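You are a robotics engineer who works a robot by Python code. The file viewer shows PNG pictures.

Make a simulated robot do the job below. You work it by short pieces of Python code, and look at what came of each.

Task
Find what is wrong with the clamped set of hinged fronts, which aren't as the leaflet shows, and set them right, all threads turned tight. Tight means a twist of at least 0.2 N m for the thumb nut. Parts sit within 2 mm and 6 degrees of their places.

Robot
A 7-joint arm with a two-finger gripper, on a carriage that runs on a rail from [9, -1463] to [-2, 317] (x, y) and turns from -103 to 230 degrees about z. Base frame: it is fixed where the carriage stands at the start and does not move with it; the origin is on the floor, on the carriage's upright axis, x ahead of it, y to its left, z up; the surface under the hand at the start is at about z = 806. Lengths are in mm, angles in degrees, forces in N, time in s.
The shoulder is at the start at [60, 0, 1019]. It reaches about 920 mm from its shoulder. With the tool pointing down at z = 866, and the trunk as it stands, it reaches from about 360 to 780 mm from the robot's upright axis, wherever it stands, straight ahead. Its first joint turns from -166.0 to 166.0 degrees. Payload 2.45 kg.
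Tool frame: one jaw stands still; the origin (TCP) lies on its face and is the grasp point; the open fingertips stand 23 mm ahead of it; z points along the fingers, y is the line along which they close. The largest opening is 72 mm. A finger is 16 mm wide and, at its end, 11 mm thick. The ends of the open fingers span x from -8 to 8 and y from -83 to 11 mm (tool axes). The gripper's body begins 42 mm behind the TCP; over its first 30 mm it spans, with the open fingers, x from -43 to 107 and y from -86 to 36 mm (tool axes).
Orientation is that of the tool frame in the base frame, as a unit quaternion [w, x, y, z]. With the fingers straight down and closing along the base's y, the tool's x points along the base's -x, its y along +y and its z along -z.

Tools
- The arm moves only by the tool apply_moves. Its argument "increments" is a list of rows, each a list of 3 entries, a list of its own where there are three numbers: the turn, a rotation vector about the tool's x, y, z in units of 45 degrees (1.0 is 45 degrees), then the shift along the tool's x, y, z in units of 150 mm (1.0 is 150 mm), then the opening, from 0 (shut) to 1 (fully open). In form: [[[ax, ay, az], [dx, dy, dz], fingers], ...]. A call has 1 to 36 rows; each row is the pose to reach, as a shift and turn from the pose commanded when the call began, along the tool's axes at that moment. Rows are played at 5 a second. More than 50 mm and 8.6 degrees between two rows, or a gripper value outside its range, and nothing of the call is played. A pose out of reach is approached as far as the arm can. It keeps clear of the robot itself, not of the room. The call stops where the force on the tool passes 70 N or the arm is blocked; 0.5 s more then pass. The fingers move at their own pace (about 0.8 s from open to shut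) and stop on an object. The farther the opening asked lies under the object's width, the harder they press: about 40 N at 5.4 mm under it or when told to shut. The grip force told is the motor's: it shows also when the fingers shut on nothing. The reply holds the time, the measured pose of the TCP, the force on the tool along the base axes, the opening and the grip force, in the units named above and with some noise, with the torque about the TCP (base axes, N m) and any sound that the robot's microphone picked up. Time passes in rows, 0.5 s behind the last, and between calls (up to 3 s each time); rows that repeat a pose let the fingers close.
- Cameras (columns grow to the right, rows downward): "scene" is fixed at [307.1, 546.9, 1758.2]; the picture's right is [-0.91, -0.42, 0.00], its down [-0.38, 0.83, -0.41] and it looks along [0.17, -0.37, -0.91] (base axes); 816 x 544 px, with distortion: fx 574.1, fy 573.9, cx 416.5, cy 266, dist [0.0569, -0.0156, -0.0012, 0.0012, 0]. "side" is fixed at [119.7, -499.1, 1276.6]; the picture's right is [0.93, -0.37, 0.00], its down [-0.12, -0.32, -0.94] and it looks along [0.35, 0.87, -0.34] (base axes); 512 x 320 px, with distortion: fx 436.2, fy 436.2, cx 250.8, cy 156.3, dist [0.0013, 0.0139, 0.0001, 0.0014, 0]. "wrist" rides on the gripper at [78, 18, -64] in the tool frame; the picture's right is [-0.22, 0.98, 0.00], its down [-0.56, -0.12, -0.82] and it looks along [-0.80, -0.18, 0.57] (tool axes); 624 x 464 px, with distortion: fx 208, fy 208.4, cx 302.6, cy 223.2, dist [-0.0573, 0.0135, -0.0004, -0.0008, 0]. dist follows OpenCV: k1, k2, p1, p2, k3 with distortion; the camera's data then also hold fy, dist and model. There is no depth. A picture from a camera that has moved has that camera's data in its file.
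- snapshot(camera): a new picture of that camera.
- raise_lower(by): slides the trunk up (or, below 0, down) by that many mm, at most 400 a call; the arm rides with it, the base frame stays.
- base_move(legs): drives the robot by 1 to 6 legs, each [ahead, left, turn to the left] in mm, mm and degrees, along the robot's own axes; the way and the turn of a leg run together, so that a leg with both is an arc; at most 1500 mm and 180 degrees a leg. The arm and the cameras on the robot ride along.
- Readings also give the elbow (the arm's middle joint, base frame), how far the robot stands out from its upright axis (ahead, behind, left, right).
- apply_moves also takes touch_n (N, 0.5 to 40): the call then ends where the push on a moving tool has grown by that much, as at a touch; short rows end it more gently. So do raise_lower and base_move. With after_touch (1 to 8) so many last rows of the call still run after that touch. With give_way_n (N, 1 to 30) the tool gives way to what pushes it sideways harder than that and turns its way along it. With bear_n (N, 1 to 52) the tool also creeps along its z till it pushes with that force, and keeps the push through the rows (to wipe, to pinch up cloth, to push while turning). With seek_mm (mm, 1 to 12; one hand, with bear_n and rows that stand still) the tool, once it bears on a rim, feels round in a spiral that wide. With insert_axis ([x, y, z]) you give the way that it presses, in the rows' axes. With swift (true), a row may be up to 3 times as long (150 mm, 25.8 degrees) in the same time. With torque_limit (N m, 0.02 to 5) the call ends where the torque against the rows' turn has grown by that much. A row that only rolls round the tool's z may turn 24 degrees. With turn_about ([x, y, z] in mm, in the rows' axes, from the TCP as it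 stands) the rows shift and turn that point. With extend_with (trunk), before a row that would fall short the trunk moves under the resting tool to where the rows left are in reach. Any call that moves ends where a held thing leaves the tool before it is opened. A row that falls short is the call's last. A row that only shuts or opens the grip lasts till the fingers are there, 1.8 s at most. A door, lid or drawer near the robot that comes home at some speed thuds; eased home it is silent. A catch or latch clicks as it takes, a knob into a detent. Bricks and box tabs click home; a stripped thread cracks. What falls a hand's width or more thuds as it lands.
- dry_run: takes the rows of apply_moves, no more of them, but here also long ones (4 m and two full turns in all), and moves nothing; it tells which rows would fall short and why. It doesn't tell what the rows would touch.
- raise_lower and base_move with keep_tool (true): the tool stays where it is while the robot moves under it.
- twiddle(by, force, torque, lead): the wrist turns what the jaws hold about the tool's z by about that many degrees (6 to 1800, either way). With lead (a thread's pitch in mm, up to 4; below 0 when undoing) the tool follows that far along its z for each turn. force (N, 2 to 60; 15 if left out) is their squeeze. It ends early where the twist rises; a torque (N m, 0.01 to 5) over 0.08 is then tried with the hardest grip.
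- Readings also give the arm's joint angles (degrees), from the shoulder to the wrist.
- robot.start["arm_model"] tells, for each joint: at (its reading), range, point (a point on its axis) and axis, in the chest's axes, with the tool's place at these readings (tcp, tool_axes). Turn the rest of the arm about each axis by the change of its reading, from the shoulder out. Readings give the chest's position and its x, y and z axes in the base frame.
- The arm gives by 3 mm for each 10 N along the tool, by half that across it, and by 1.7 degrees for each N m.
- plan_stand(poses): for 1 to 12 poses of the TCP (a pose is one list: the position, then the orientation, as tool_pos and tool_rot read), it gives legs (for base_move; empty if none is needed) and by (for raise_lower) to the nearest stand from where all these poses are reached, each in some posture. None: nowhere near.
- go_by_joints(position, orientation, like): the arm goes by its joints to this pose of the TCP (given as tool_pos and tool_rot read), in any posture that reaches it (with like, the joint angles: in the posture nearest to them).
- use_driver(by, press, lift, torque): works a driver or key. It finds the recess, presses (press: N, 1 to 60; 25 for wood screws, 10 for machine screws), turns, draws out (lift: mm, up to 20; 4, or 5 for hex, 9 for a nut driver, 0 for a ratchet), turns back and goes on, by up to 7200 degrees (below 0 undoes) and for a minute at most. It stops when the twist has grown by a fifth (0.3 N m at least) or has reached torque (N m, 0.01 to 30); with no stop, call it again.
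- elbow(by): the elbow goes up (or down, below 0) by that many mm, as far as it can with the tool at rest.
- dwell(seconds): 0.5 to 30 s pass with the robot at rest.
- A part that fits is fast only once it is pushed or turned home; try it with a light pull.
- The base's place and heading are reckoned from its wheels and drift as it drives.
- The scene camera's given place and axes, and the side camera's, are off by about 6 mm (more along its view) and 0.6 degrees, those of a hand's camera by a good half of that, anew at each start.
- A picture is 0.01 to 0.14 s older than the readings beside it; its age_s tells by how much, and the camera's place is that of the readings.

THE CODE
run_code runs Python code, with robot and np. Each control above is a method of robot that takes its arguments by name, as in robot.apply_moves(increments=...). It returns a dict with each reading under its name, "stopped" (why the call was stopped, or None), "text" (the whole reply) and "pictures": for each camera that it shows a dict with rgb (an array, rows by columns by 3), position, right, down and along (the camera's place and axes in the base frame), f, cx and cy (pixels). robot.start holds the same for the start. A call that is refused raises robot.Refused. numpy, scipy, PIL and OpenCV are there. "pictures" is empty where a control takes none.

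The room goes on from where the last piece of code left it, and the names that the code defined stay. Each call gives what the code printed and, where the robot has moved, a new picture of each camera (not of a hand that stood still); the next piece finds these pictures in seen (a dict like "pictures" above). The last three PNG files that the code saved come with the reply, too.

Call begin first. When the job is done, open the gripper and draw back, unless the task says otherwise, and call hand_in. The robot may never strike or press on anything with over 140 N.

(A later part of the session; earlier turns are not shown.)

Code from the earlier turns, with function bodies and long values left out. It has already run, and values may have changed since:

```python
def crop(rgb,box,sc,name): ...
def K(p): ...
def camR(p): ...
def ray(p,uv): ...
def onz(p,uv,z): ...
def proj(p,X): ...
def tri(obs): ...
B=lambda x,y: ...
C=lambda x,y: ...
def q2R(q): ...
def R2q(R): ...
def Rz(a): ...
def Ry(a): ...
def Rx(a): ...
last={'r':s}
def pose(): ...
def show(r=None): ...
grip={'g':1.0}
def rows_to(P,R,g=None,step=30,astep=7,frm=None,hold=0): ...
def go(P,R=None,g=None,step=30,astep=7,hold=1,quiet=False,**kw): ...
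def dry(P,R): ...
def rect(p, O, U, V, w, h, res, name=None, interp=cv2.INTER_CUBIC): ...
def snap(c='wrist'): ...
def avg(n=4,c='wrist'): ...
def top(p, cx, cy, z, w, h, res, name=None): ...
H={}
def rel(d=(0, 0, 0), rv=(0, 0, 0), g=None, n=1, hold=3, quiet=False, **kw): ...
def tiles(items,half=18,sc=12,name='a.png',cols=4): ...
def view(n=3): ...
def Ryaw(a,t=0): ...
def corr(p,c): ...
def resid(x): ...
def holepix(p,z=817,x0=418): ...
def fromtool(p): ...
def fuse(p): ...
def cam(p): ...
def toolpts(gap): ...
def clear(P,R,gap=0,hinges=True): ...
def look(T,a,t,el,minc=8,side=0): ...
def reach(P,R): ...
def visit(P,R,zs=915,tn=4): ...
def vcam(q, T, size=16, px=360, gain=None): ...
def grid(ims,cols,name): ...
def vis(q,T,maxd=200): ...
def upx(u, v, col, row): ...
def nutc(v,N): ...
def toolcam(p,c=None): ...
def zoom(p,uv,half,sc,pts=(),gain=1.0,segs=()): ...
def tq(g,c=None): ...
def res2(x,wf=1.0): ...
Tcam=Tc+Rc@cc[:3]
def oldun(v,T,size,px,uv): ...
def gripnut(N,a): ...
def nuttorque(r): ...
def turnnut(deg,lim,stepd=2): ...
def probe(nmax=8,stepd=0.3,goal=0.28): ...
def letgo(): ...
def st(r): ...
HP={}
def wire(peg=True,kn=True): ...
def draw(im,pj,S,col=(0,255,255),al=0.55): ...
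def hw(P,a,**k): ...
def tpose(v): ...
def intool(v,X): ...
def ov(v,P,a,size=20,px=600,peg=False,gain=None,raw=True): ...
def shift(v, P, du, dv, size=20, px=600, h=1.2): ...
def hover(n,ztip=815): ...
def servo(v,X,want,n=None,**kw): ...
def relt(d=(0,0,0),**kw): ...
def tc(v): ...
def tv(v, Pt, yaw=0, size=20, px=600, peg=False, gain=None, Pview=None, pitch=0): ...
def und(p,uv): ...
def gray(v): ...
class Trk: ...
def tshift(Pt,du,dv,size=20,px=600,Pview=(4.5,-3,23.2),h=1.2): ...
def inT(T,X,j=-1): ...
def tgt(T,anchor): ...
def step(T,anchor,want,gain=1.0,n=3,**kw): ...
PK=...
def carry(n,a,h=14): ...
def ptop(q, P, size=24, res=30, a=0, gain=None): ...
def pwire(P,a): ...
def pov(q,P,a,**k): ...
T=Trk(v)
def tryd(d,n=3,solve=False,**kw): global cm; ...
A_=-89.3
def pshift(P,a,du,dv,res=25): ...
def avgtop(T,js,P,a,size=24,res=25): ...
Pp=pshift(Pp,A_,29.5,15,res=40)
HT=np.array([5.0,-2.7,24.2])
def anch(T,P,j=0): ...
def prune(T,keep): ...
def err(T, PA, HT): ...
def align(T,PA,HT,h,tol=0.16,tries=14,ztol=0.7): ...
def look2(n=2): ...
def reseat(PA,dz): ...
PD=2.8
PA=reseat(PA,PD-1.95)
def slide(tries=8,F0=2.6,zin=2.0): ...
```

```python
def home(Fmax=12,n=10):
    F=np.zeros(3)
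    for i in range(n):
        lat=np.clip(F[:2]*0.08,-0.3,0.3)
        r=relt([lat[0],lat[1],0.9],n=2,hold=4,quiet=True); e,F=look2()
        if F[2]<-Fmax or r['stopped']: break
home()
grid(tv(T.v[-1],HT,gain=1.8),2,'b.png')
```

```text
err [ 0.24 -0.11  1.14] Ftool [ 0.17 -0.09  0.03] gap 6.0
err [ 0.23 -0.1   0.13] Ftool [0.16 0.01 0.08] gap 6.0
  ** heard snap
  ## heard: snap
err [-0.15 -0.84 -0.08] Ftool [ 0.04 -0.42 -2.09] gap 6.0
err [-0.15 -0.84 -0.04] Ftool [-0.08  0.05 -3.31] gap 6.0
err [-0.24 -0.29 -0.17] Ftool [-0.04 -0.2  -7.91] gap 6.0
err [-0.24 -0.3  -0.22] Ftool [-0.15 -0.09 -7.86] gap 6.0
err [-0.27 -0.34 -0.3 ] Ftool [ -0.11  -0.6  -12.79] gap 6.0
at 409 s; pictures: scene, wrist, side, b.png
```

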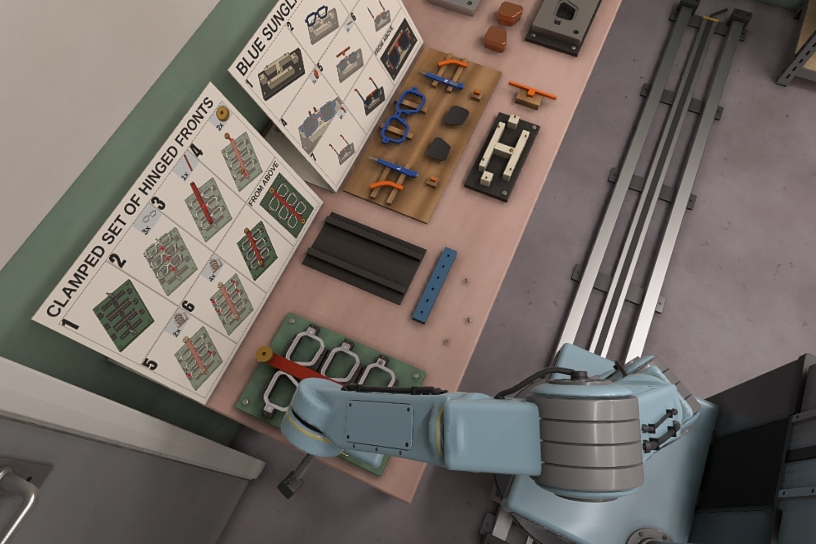

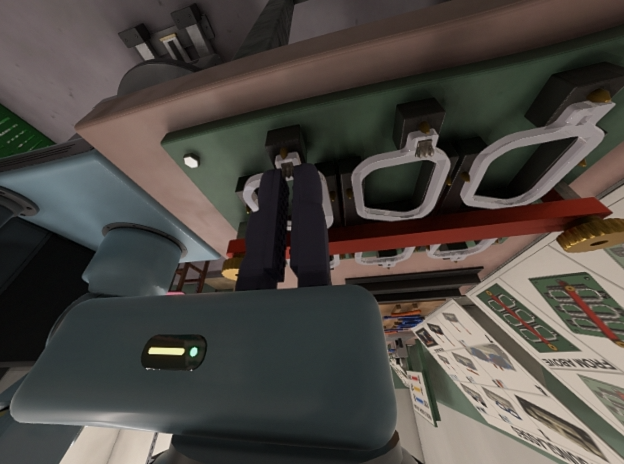

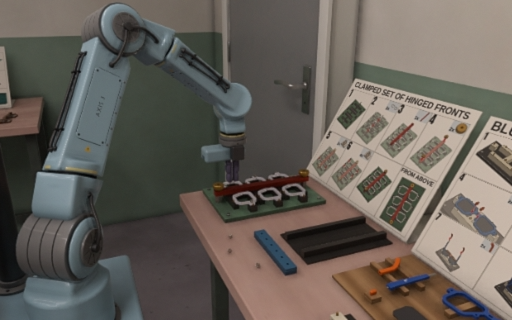

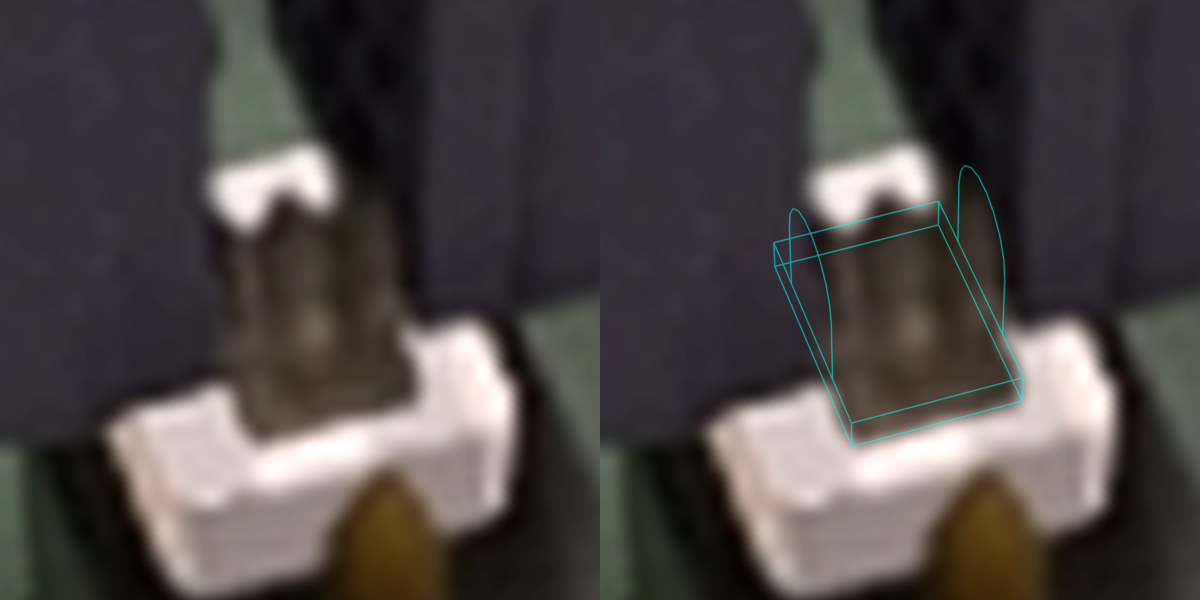

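```python
def release():
    r=last['r']; F=pose()[1].T@np.array(r.get('mean force',r['contact_force']))
    relt([0,0,min(0,(F[2]+2.5)*0.3)],n=2,hold=3,quiet=True); look2()
    rel(g=12/72,hold=3,quiet=True)
    relt([0,2,-0.5],n=2,hold=2,quiet=True); relt([0,0,-14],n=4,hold=3)
    v=view(4); T.add(v); return v
v=release()
def seatview(v,n,a):
    q=cam(v); return [vcam(q,PK[n],size=30,px=600)[0]]
grid(seatview(v,'nl',A_)+seatview(v,'ml',A_),2,'a.png')
```

```text
err [-0.27 -0.34 -0.25] Ftool [ 0.01 -0.32 -2.59] gap 6.0
t 414.0 pos [466.3, 486.0, 868.4] z [-0. -0. -1.] yaw -89.8 F [-0.5, -0.1, 0.5] T [-0.01, 0.0, -0.01] gap 11.7 gf 0.0 stop None
at 414 s; pictures: scene, wrist, side, a.png
```

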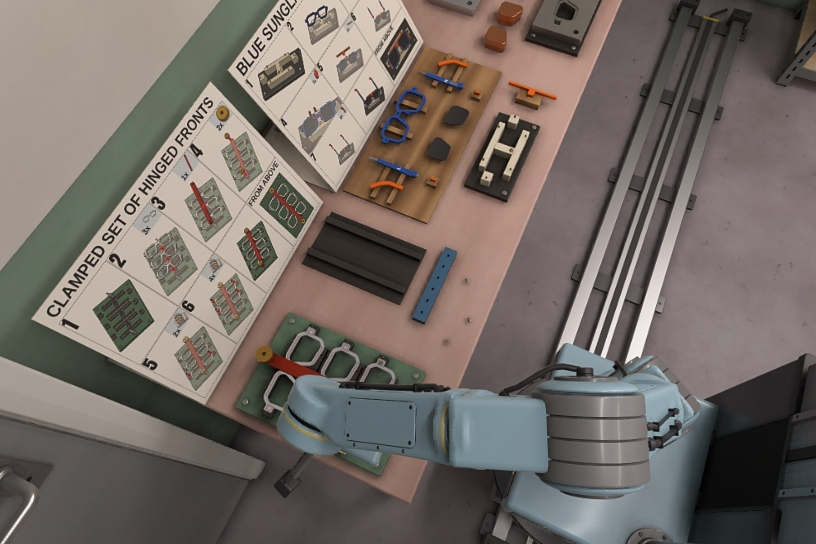

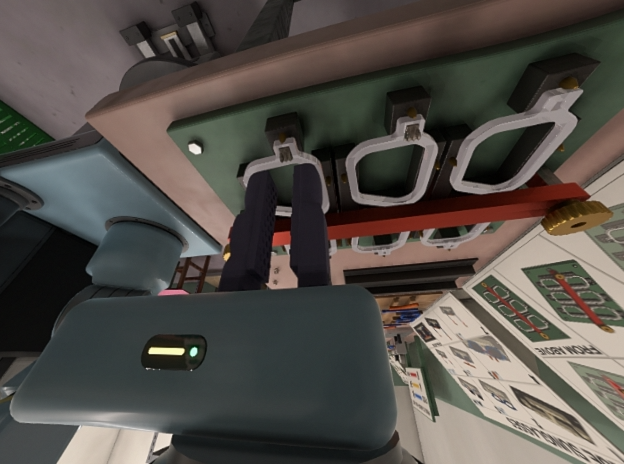

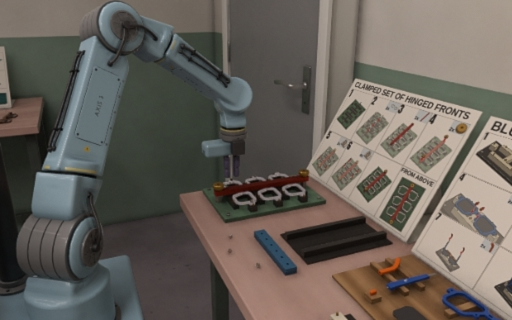

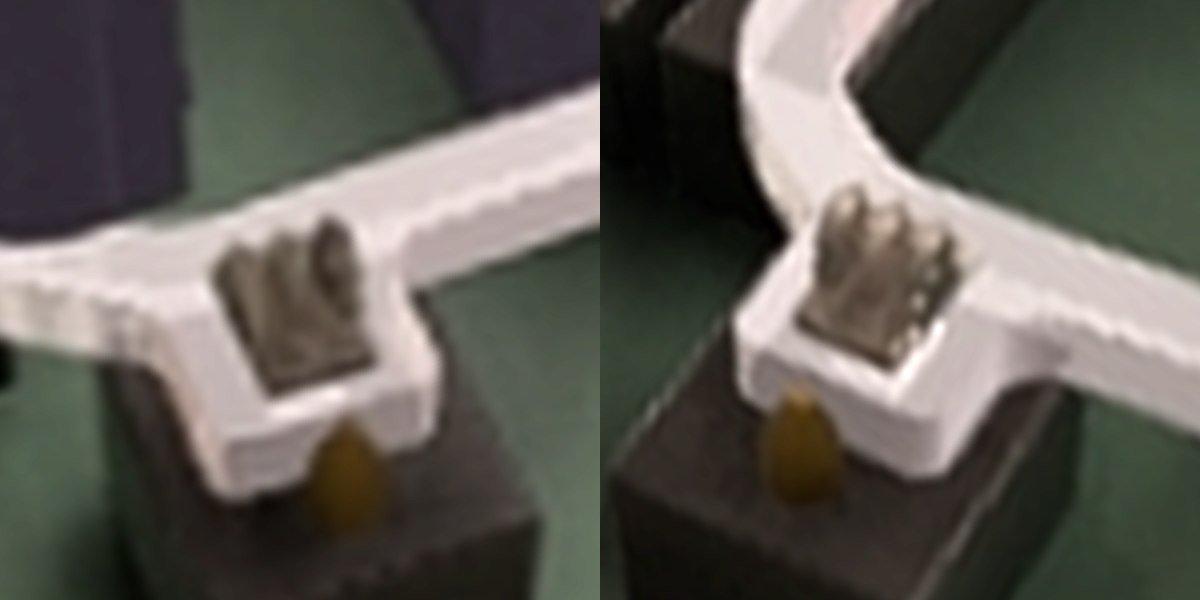

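```python
H.pop('h1',None)
def startpick(n):
    p0,Rp=pose(); go([p0[0],p0[1],920],Rp,quiet=True,hold=0)
    P,a=HP[n]; R=Ryaw(a); Tt=np.array([P[0],P[1],838])-R@np.array([4.5,-6,0])
    go([Tt[0],Tt[1],920],R,g=14/72,quiet=True)
    go(Tt+[0,0,10],R,step=15,hold=3,quiet=True); v1=view(3)
    relt([5,5,3],n=3,quiet=True); v2=view(3)
    go(Tt,R,step=3,hold=3); v=view(5)
    T=Trk(v); T.add(v1); T.add(v2); print(T.errs)
    Pt=inT(T,P,0); print('hinge in tool',Pt); return T,Pt
cur='h2'; T,Pt=startpick(cur)
PV=Pt-[0,0,1]
grid(tv(T.v[0],Pt,Pview=PV),2,'a.png')
```

```text
t 421.6 pos [385.4, 264.5, 837.8] z [-0.01  0.   -1.  ] yaw -68.2 F [-0.2, -0.3, -0.2] T [-0.01, -0.03, -0.01] gap 14.1 gf 0.1 stop None
[0.1  0.09]
hinge in tool [ 4.24 -5.02 34.73]
at 422 s; pictures: scene, wrist, side, a.png
```

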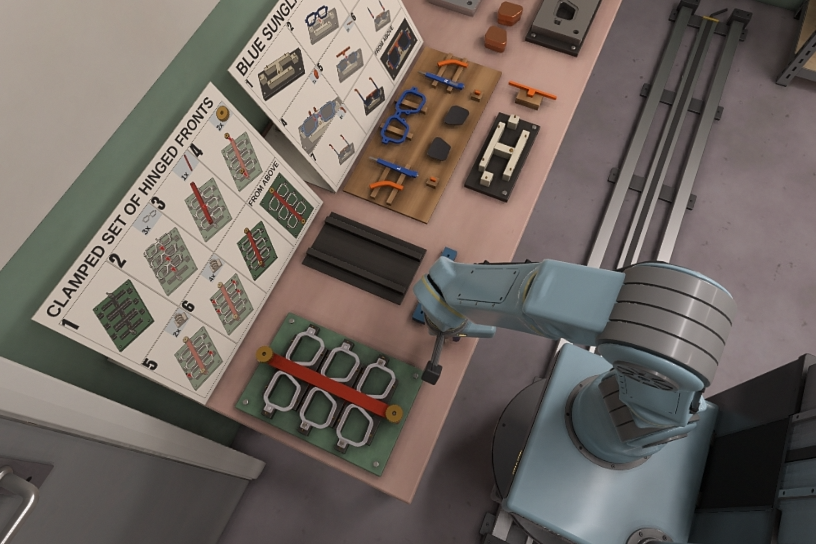

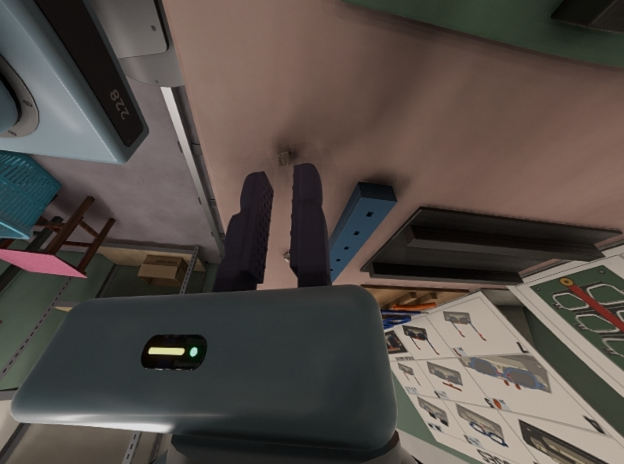

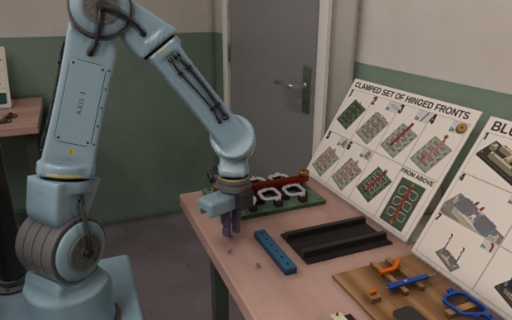

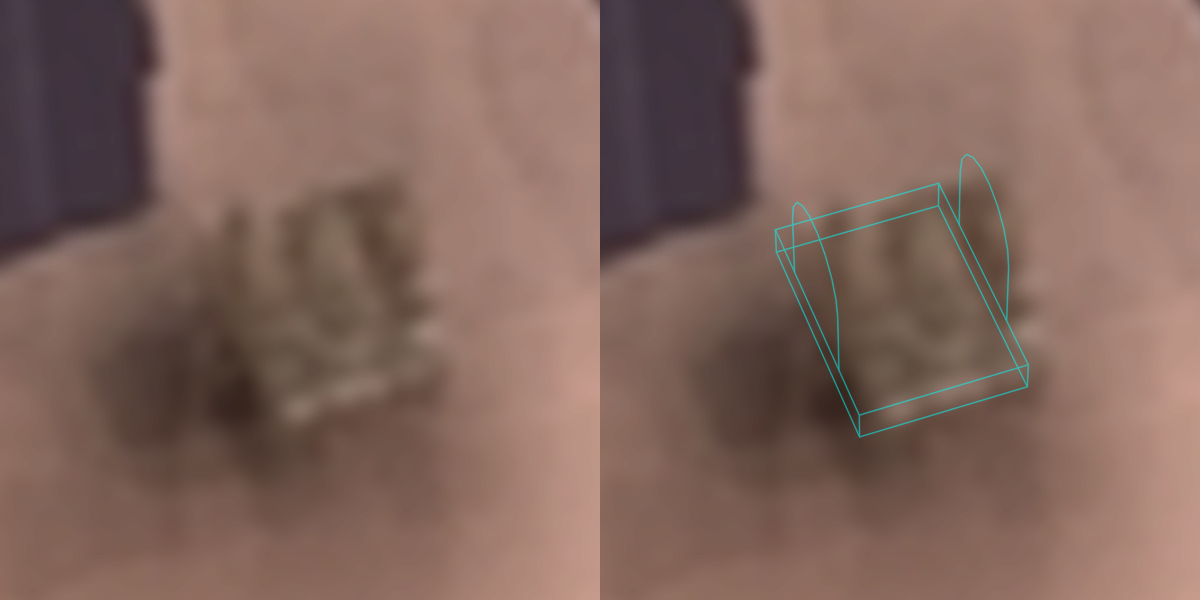

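```python
Pt=tshift(Pt,18,0,Pview=PV); anchor=(0,Pt); print(Pt)
def down():
    now=step(T,anchor,[4.5,-6.0,31])
    r=rel([0,0,-13],n=16,hold=0,touch_n=2)
    r=rel([0,0,-0.9],hold=4)
    T.add(view(5)); now=inT(T,tgt(T,anchor)); print('touch',T.tool()[0],now)
    return now
now=down()
Pt=Tcam+(now-Tcam)*(20.2-Tcam[2])/(now[2]-Tcam[2]); print(Pt)
grid(tv(T.v[-1],Pt),2,'a.png')
```

```text
[ 4.45 -5.58 34.73]
cmd [-4.65 -6.2   9.28] -> now [10.22  0.26 25.15] F [-0.1, -0.4, 0.3]
t 425.1 pos [382.1, 257.0, 823.2] z [-0.01  0.   -1.  ] yaw -67.7 F [-0.2, -1.0, 0.6] T [0.01, 0.0, 0.0] gap 14.1 gf 0.1 stop stopped in row 9: the force on the tool changed by as much as was asked; the commanded pose now lies on the row's line, as far along as the tool got
t 426.2 pos [382.1, 257.0, 823.2] z [-0.01  0.   -1.  ] yaw -67.8 F [0.1, -0.4, 2.9] T [0.0, -0.02, -0.01] gap 14.1 gf 0.0 stop None
touch [381.97 257.09 823.69] [ 9.66  0.24 20.54]
[ 9.93  0.32 20.2 ]
at 426 s; pictures: scene, wrist, side, a.png
```

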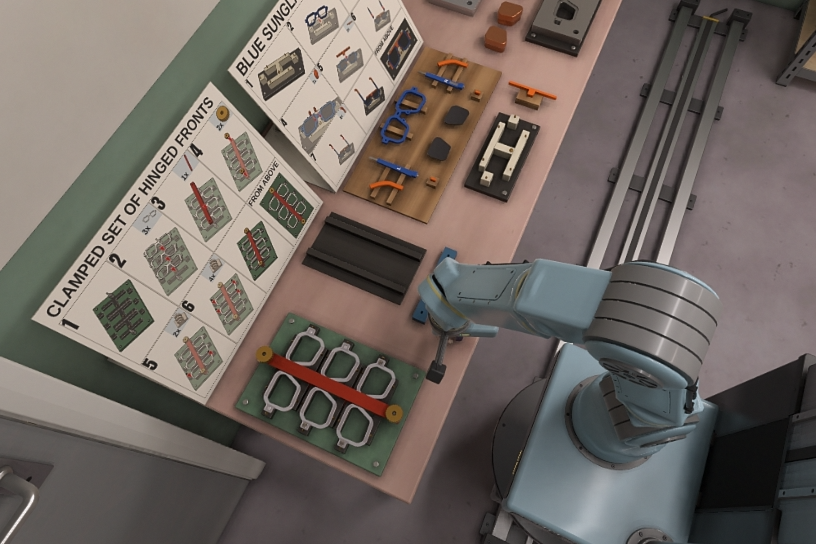

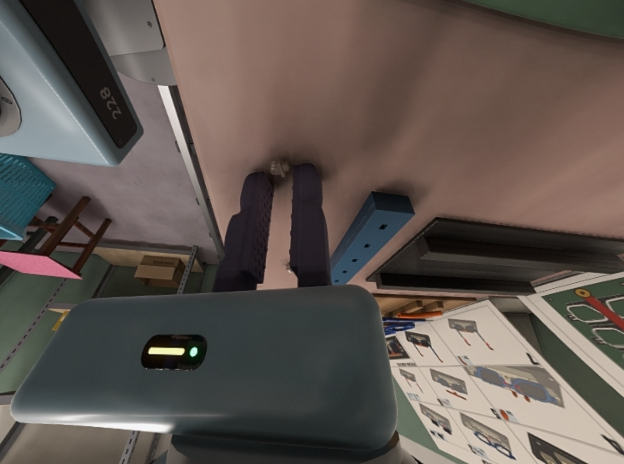

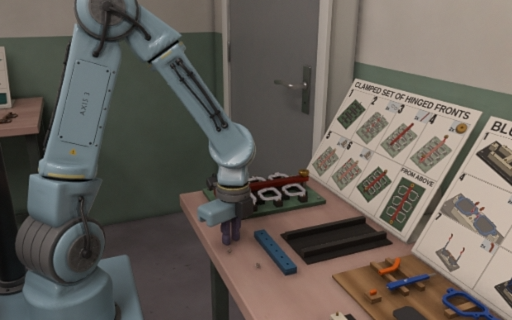

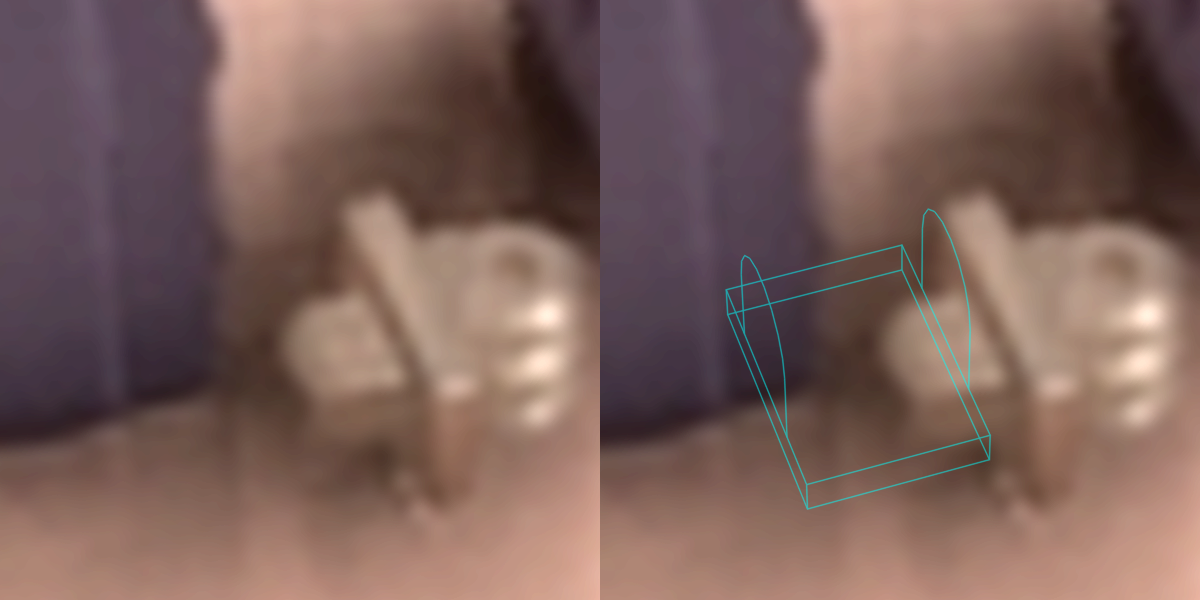

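```python
rel([0,0,20],n=6)
v=view(4); h2v=v
def startpick(n):
    p0,Rp=pose(); go([p0[0],p0[1],max(p0[2],900 if p0[1]<300 else 920)],Rp,quiet=True,hold=0)
    P,a=HP[n]; R=Ryaw(a); Tt=np.array([P[0],P[1],838])-R@np.array([4.5,-6,0])
    go([Tt[0],Tt[1],pose()[0][2]],R,g=14/72,quiet=True)
    go(Tt+[0,0,10],R,step=15,hold=3,quiet=True); v1=view(3)
    relt([5,5,3],n=3,quiet=True); v2=view(3)
    go(Tt,R,step=3,hold=3); v=view(5)
    T=Trk(v); T.add(v1); T.add(v2); T.add(view(2)); print(T.errs)
    Pt=inT(T,P,0); print('hinge in tool',Pt); return T,Pt
def fresh(T):
    assert np.allclose(T.v[-1]['tp'],last['r']['tool_pos']),'tracker is stale'
_step=step
def step(T,anchor,want,**kw):
    fresh(T); return _step(T,anchor,want,**kw)
cur='h3'; T,Pt=startpick(cur)
PV=Pt-[0,0,1]
grid(tv(T.v[0],Pt,Pview=PV),2,'a.png')
```

```text
t 428.1 pos [381.3, 257.1, 841.9] z [-0.01  0.   -1.  ] yaw -67.6 F [0.9, -0.1, 0.6] T [-0.02, -0.01, 0.0] gap 14.1 gf 0.0 stop None
t 436.2 pos [361.4, 222.2, 837.5] z [-0. -0. -1.] yaw 20.0 F [0.0, -0.9, 0.2] T [0.02, -0.01, 0.02] gap 14.1 gf 0.1 stop None
[0.16 0.18 0.01]
hinge in tool [ 4.02 -6.46 34.2 ]
at 436 s; pictures: scene, wrist, side, a.png
```

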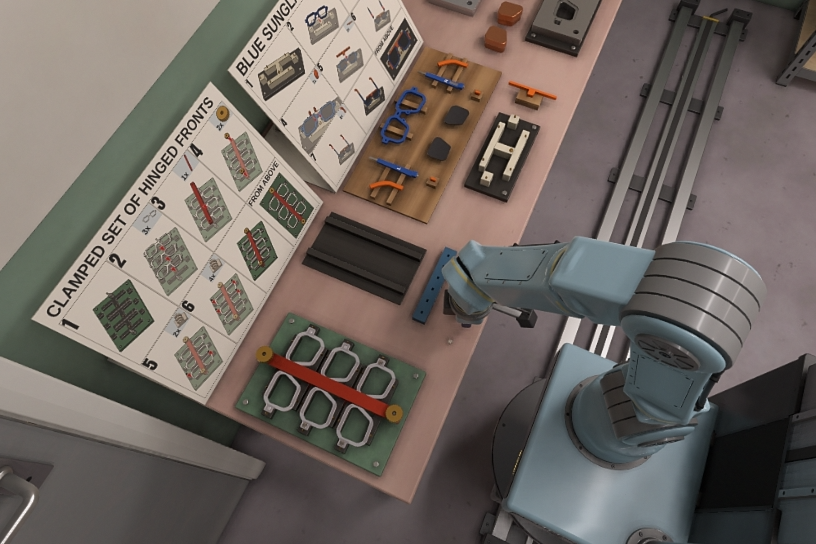

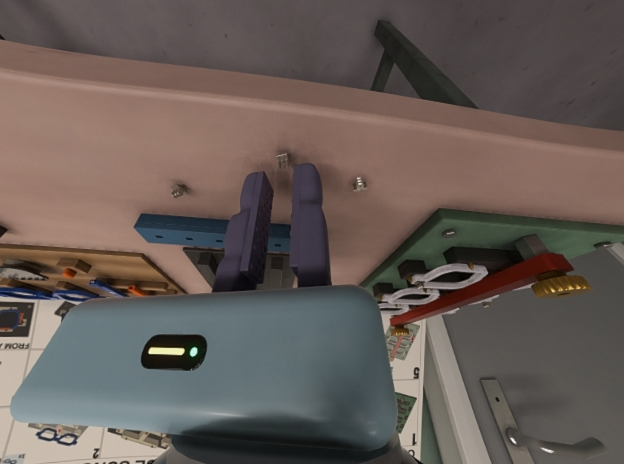

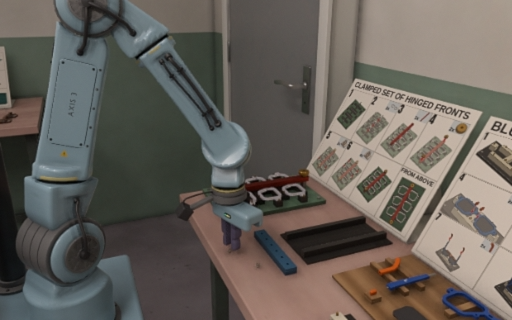

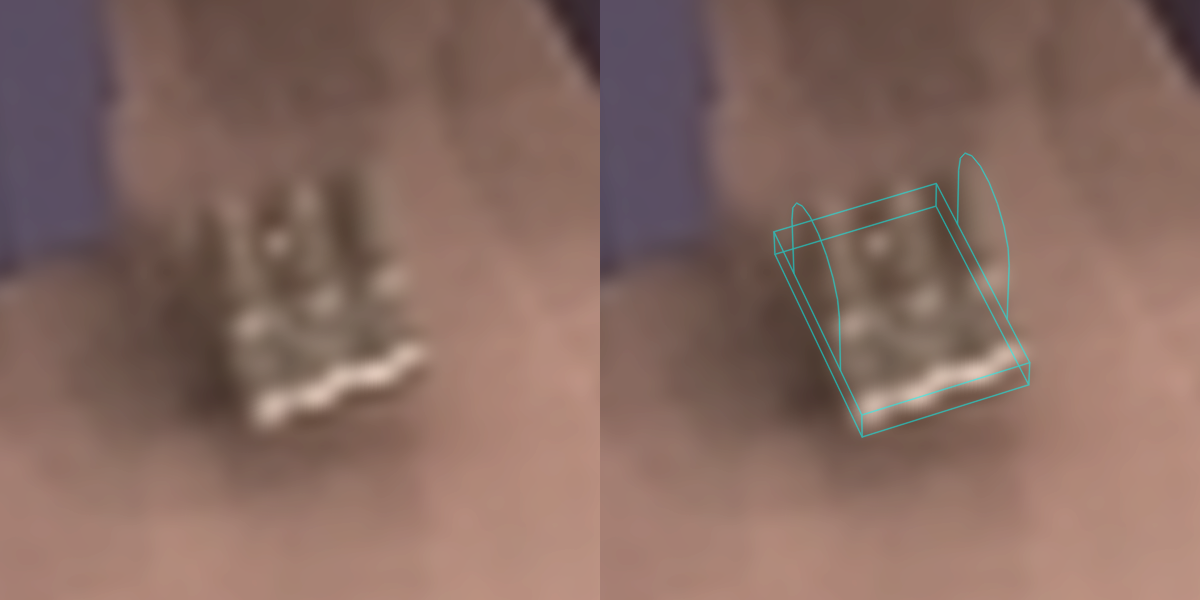

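```python
Pt=tshift(Pt,-5,-6,Pview=PV); anchor=(0,Pt); print(Pt)
def down():
    now=step(T,anchor,[4.5,-6.3,31.5])
    assert -8.5<now[1]<-4.6 and abs(now[0]-4.5)<2,now
    r=rel([0,0,-13.5],n=16,hold=0,touch_n=2)
    r=rel([0,0,-0.9],hold=4)
    T.add(view(5)); now=inT(T,tgt(T,anchor)); print('touch',T.tool()[0],now)
    return now
now=down()
Pt=Tcam+(now-Tcam)*(20.2-Tcam[2])/(now[2]-Tcam[2]); print(Pt)
grid(tv(T.v[-1],Pt),2,'a.png')
```

```text
[ 3.72 -6.4  34.2 ]
cmd [-0.79 -0.09  2.7 ] -> now [ 3.77 -6.38 32.1 ] F [0.0, -0.3, 0.1]
t 441.0 pos [361.8, 223.0, 824.8] z [-0. -0. -1.] yaw 20.0 F [0.7, 0.0, 0.0] T [-0.01, -0.01, -0.01] gap 14.1 gf 0.0 stop stopped in row 15: the force on the tool changed by as much as was asked; the commanded pose now lies on the row's line, as far along as the tool got
t 442.1 pos [361.8, 223.0, 824.8] z [ 0. -0. -1.] yaw 20.0 F [0.2, -0.2, 2.4] T [0.06, 0.0, -0.01] gap 14.1 gf 0.1 stop None
touch [361.52 223.16 823.74] [ 4.2  -6.5  20.57]
[ 4.52 -6.38 20.2 ]
at 442 s; pictures: scene, wrist, side, a.png
```

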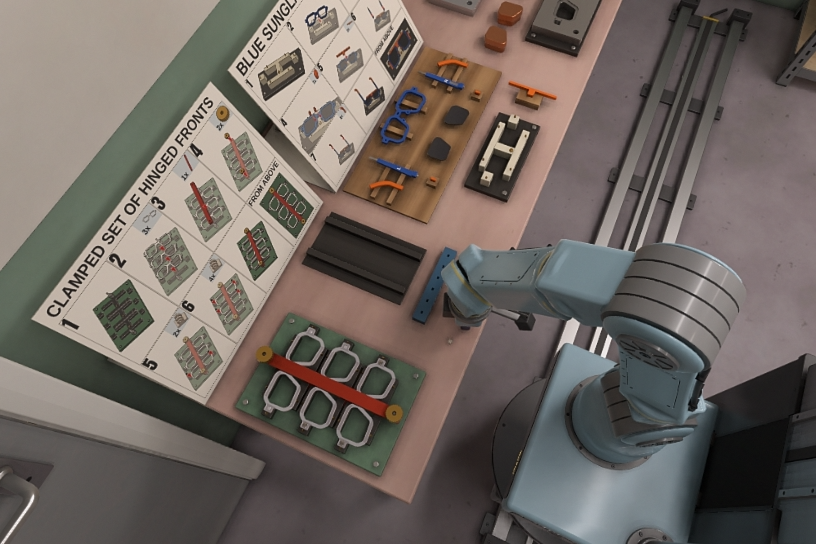

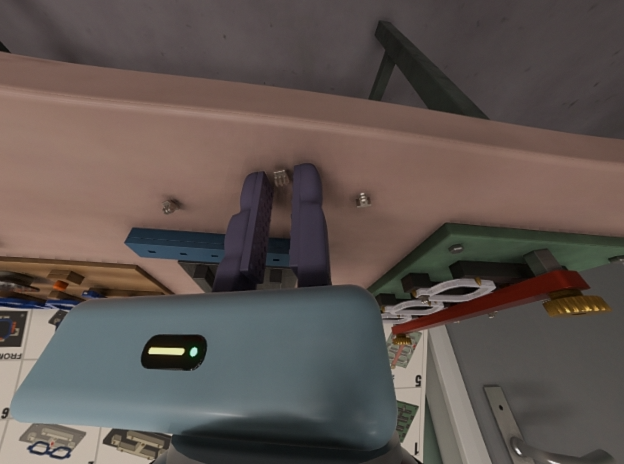

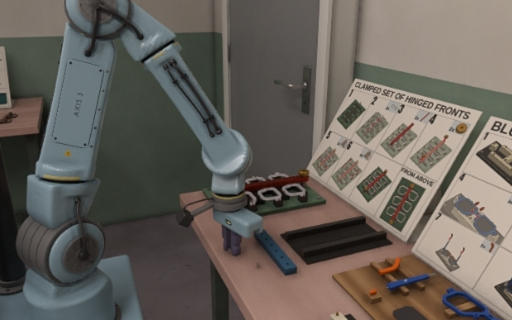

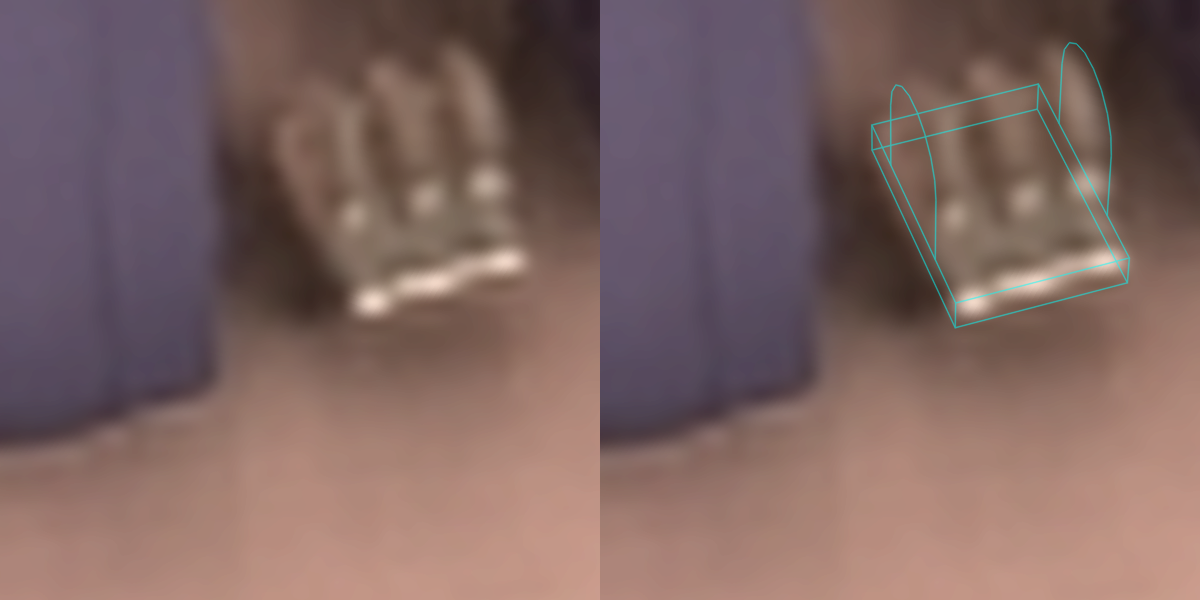

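```python
anchor=(len(T.v)-1,tshift(Pt,0,3))
def approach(x=4.6,z=24.5):
    now=step(T,anchor,[x,-5.2,z+0.6])
    for i in range(8):
        okz=z-0.7<now[2]<z+0.6; okx=abs(now[0]-x)<0.9
        if now[1]>-3.75 and okz and okx: break
        want=np.array([x,min(now[1]+0.9,-3.45),z]); 
        if now[1]>-3.75: want[1]=now[1]
        now=step(T,anchor,want,gain=0.8)
    return now
now=approach()
grid(tv(T.v[-1],now),2,'a.png')
```

```text
cmd [ 0.05 -1.13 -4.9 ] -> now [ 4.69 -5.56 24.12] F [0.5, -0.1, 0.0]
cmd [ 0.07 -0.72 -0.3 ] -> now [ 4.78 -4.57 24.16] F [0.2, 0.3, 0.7]
cmd [ 0.14 -0.72 -0.27] -> now [ 4.8  -4.54 25.2 ] F [-0.5, -0.5, -0.5]
cmd [ 0.16 -0.72  0.56] -> now [ 4.77 -4.57 24.15] F [0.0, -0.1, -0.4]
cmd [ 0.14 -0.72 -0.28] -> now [ 3.98 -2.4  24.22] F [0.2, 0.1, -0.2]
at 449 s; pictures: scene, wrist, side, a.png
```

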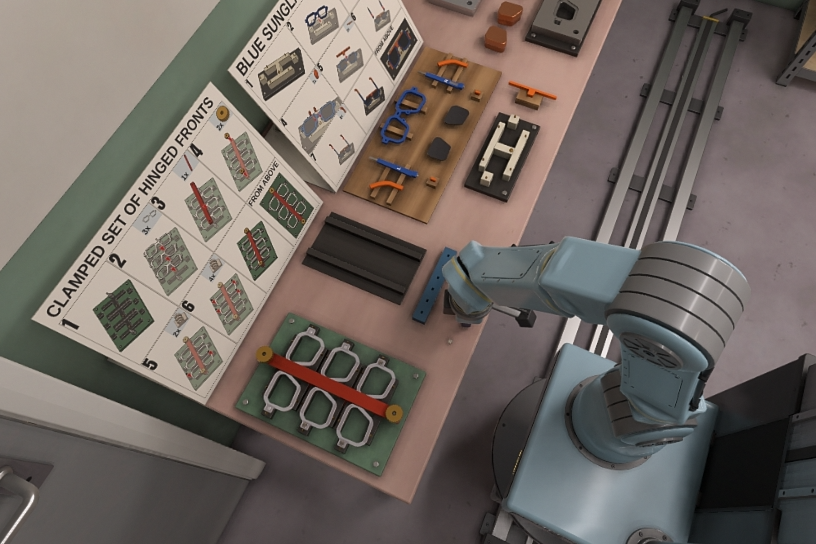

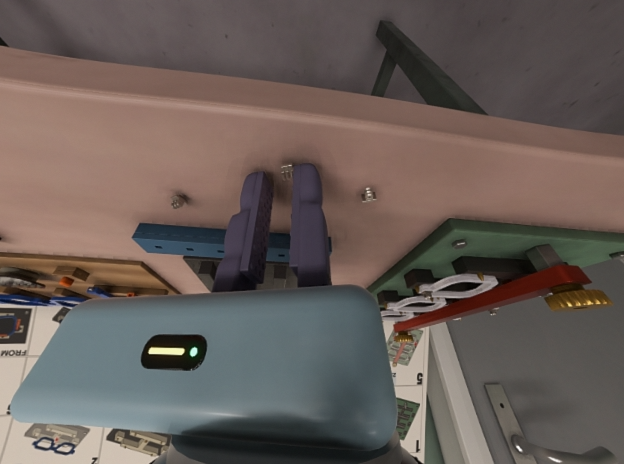

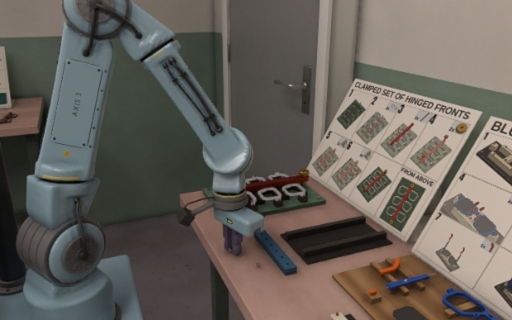

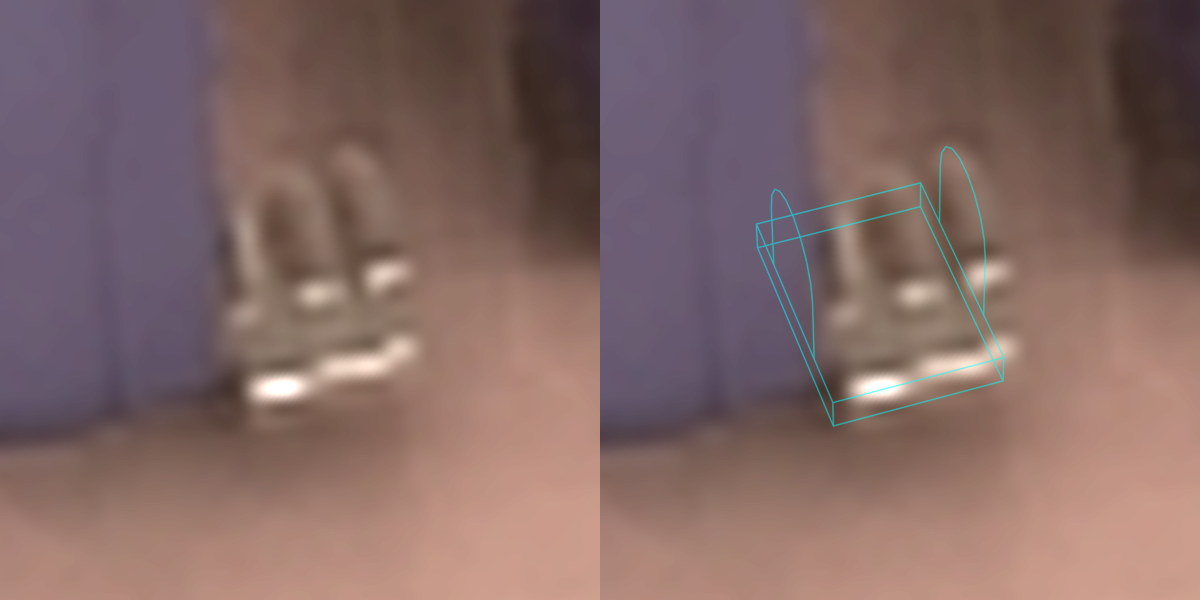

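```python
def closelift():
    rel(g=8.5/72,hold=2,quiet=True); rel(g=0,hold=4); rel([0,0,15],n=5); return view(5)
HT=np.array([3.9,-2.75,24.2])
vb=closelift()
grid(tv(vb,HT),2,'b.png')
assert 5.5<last['r']['finger_gap']<6.6
for k in PK: PK[k][2]=830.7
def startplace(n,a):
    carry(n,a,h=14); v=view(5); T=Trk(v)
    for d in [(0,0,-8),(5,0,0),(-5,5,8),(0,-5,1),(1.5,1.5,0),(-1.5,-1.5,-1)]:
        relt(d,n=3,quiet=True); T.add(view(3),solve=len(T.v)<4)
    T.solve(); print(T.errs); return T
A_=90.7; cur='mr'
T=startplace(cur,A_); Pp=PK[cur].copy()
grid(avgtop(T,[0,3,4,5,6],Pp,A_,size=20,res=30)+tv(T.v[1],HT),2,'a.png')
```

```text
t 451.2 pos [362.0, 218.4, 826.8] z [-0. -0. -1.] yaw 20.0 F [-0.3, 0.8, -0.2] T [0.01, 0.02, 0.03] gap 6.0 gf 38.8 stop None
t 452.9 pos [362.5, 219.1, 843.0] z [-0. -0. -1.] yaw 20.0 F [0.0, 0.6, -0.6] T [-0.03, -0.01, 0.0] gap 6.0 gf 39.7 stop None
t 459.3 pos [524.4, 357.5, 868.4] z [ 0. -0. -1.] yaw 90.6 F [-0.3, 0.7, 0.0] T [0.03, 0.0, -0.02] gap 6.0 gf 38.8 stop None
[0.12 0.18 0.09 0.06 0.07 0.05]
at 467 s; pictures: scene, wrist, side, b.png, a.png
```

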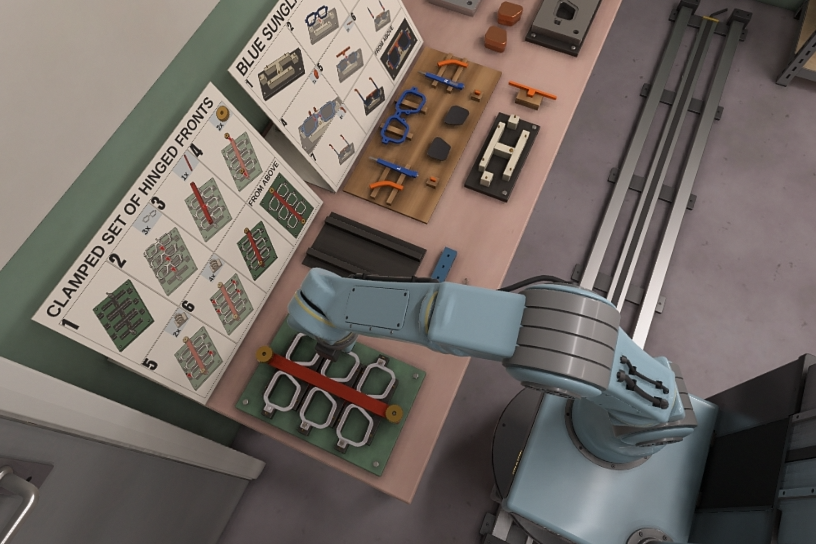

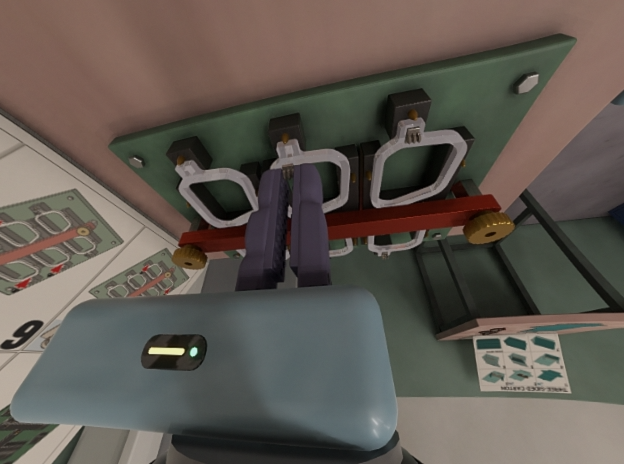

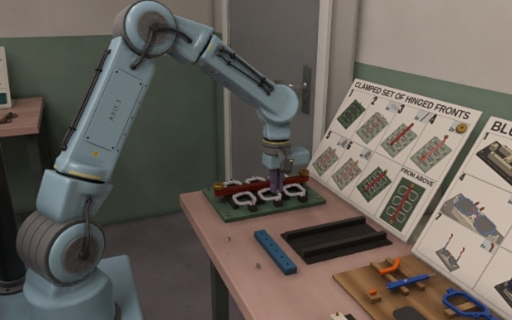

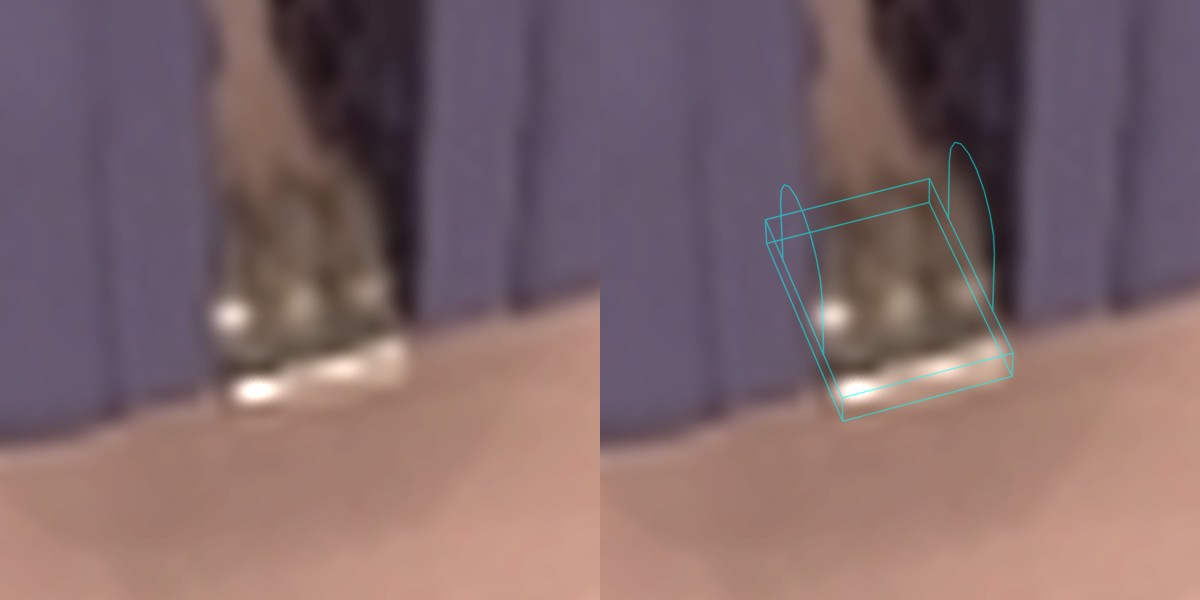

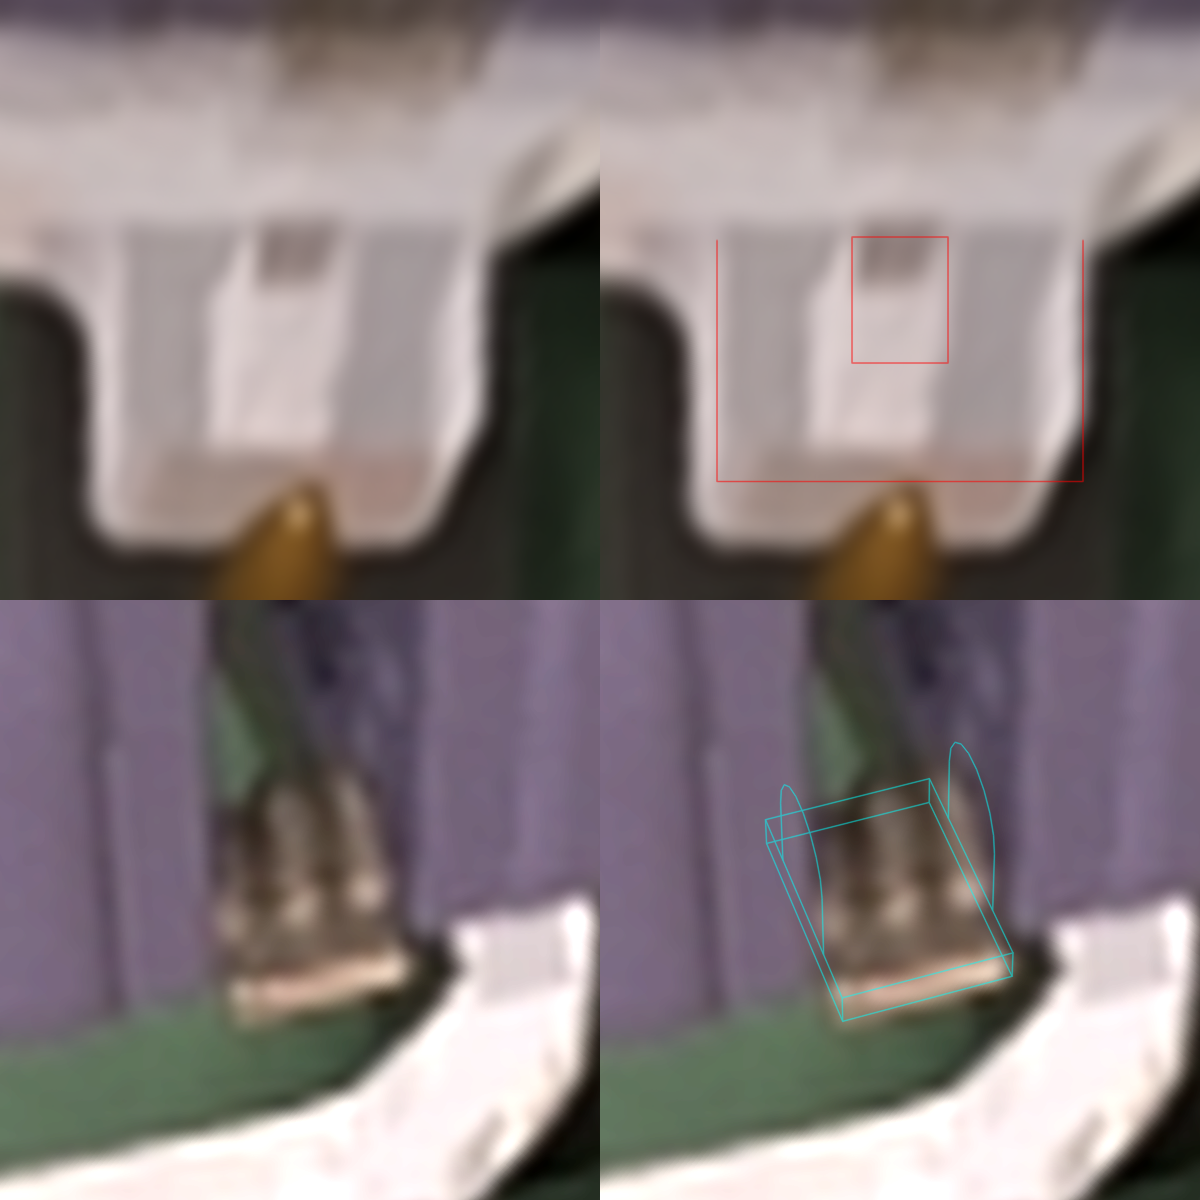

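```python
HT=tshift(HT,-5,-2); print(HT)
Pp=pshift(Pp,A_,5,-17,res=30); PA=anch(T,Pp,0)
def touchdown():
    fresh(T)
    align(T,PA,HT,5.0,tol=0.35,tries=5,ztol=1)
    r=relt([0,0,4.5],n=9,hold=0,touch_n=1.5); e,F=look2()
    for i in range(4):
        if F[2]<-1.5 or e[2]<1: break
        relt([0,0,0.5],hold=4,quiet=True); e,F=look2()
    return e,F
e,F=touchdown()
grid(tv(T.v[-1],HT,gain=1.5),2,'b.png')
```

```text
[ 3.76 -2.62 24.2 ]
0 cmd [-0.11 -1.13  9.4 ] err [0.68 0.18 5.3 ] F [0.1, 0.1, -0.2]
1 cmd [0.68 0.18 0.3 ] err [-0.8  -0.5   4.83] F [0.5, -0.4, 0.8]
2 cmd [-0.4  -0.25 -0.08] err [-0.47  0.3   4.05] F [0.0, -0.9, -0.1]
3 cmd [-0.16  0.1  -0.32] err [ 0.13 -1.2   4.33] F [-0.1, -0.5, 0.1]
4 cmd [ 0.03 -0.3  -0.17] err [-0.61 -0.18  6.33] F [0.8, -0.5, -0.2]
t 474.8 pos [526.2, 357.5, 856.4] z [-0. -0. -1.] yaw 90.6 F [0.3, -0.4, -0.5] T [0.0, 0.0, 0.06] gap 6.0 gf 39.3 stop None
err [-0.65  0.07  1.18] Ftool [ 0.4 -0.3  0.5] gap 6.0
err [-0.62  0.17  0.28] Ftool [ 0.01 -0.07 -0.69] gap 6.0
at 476 s; pictures: scene, wrist, side, b.png
```

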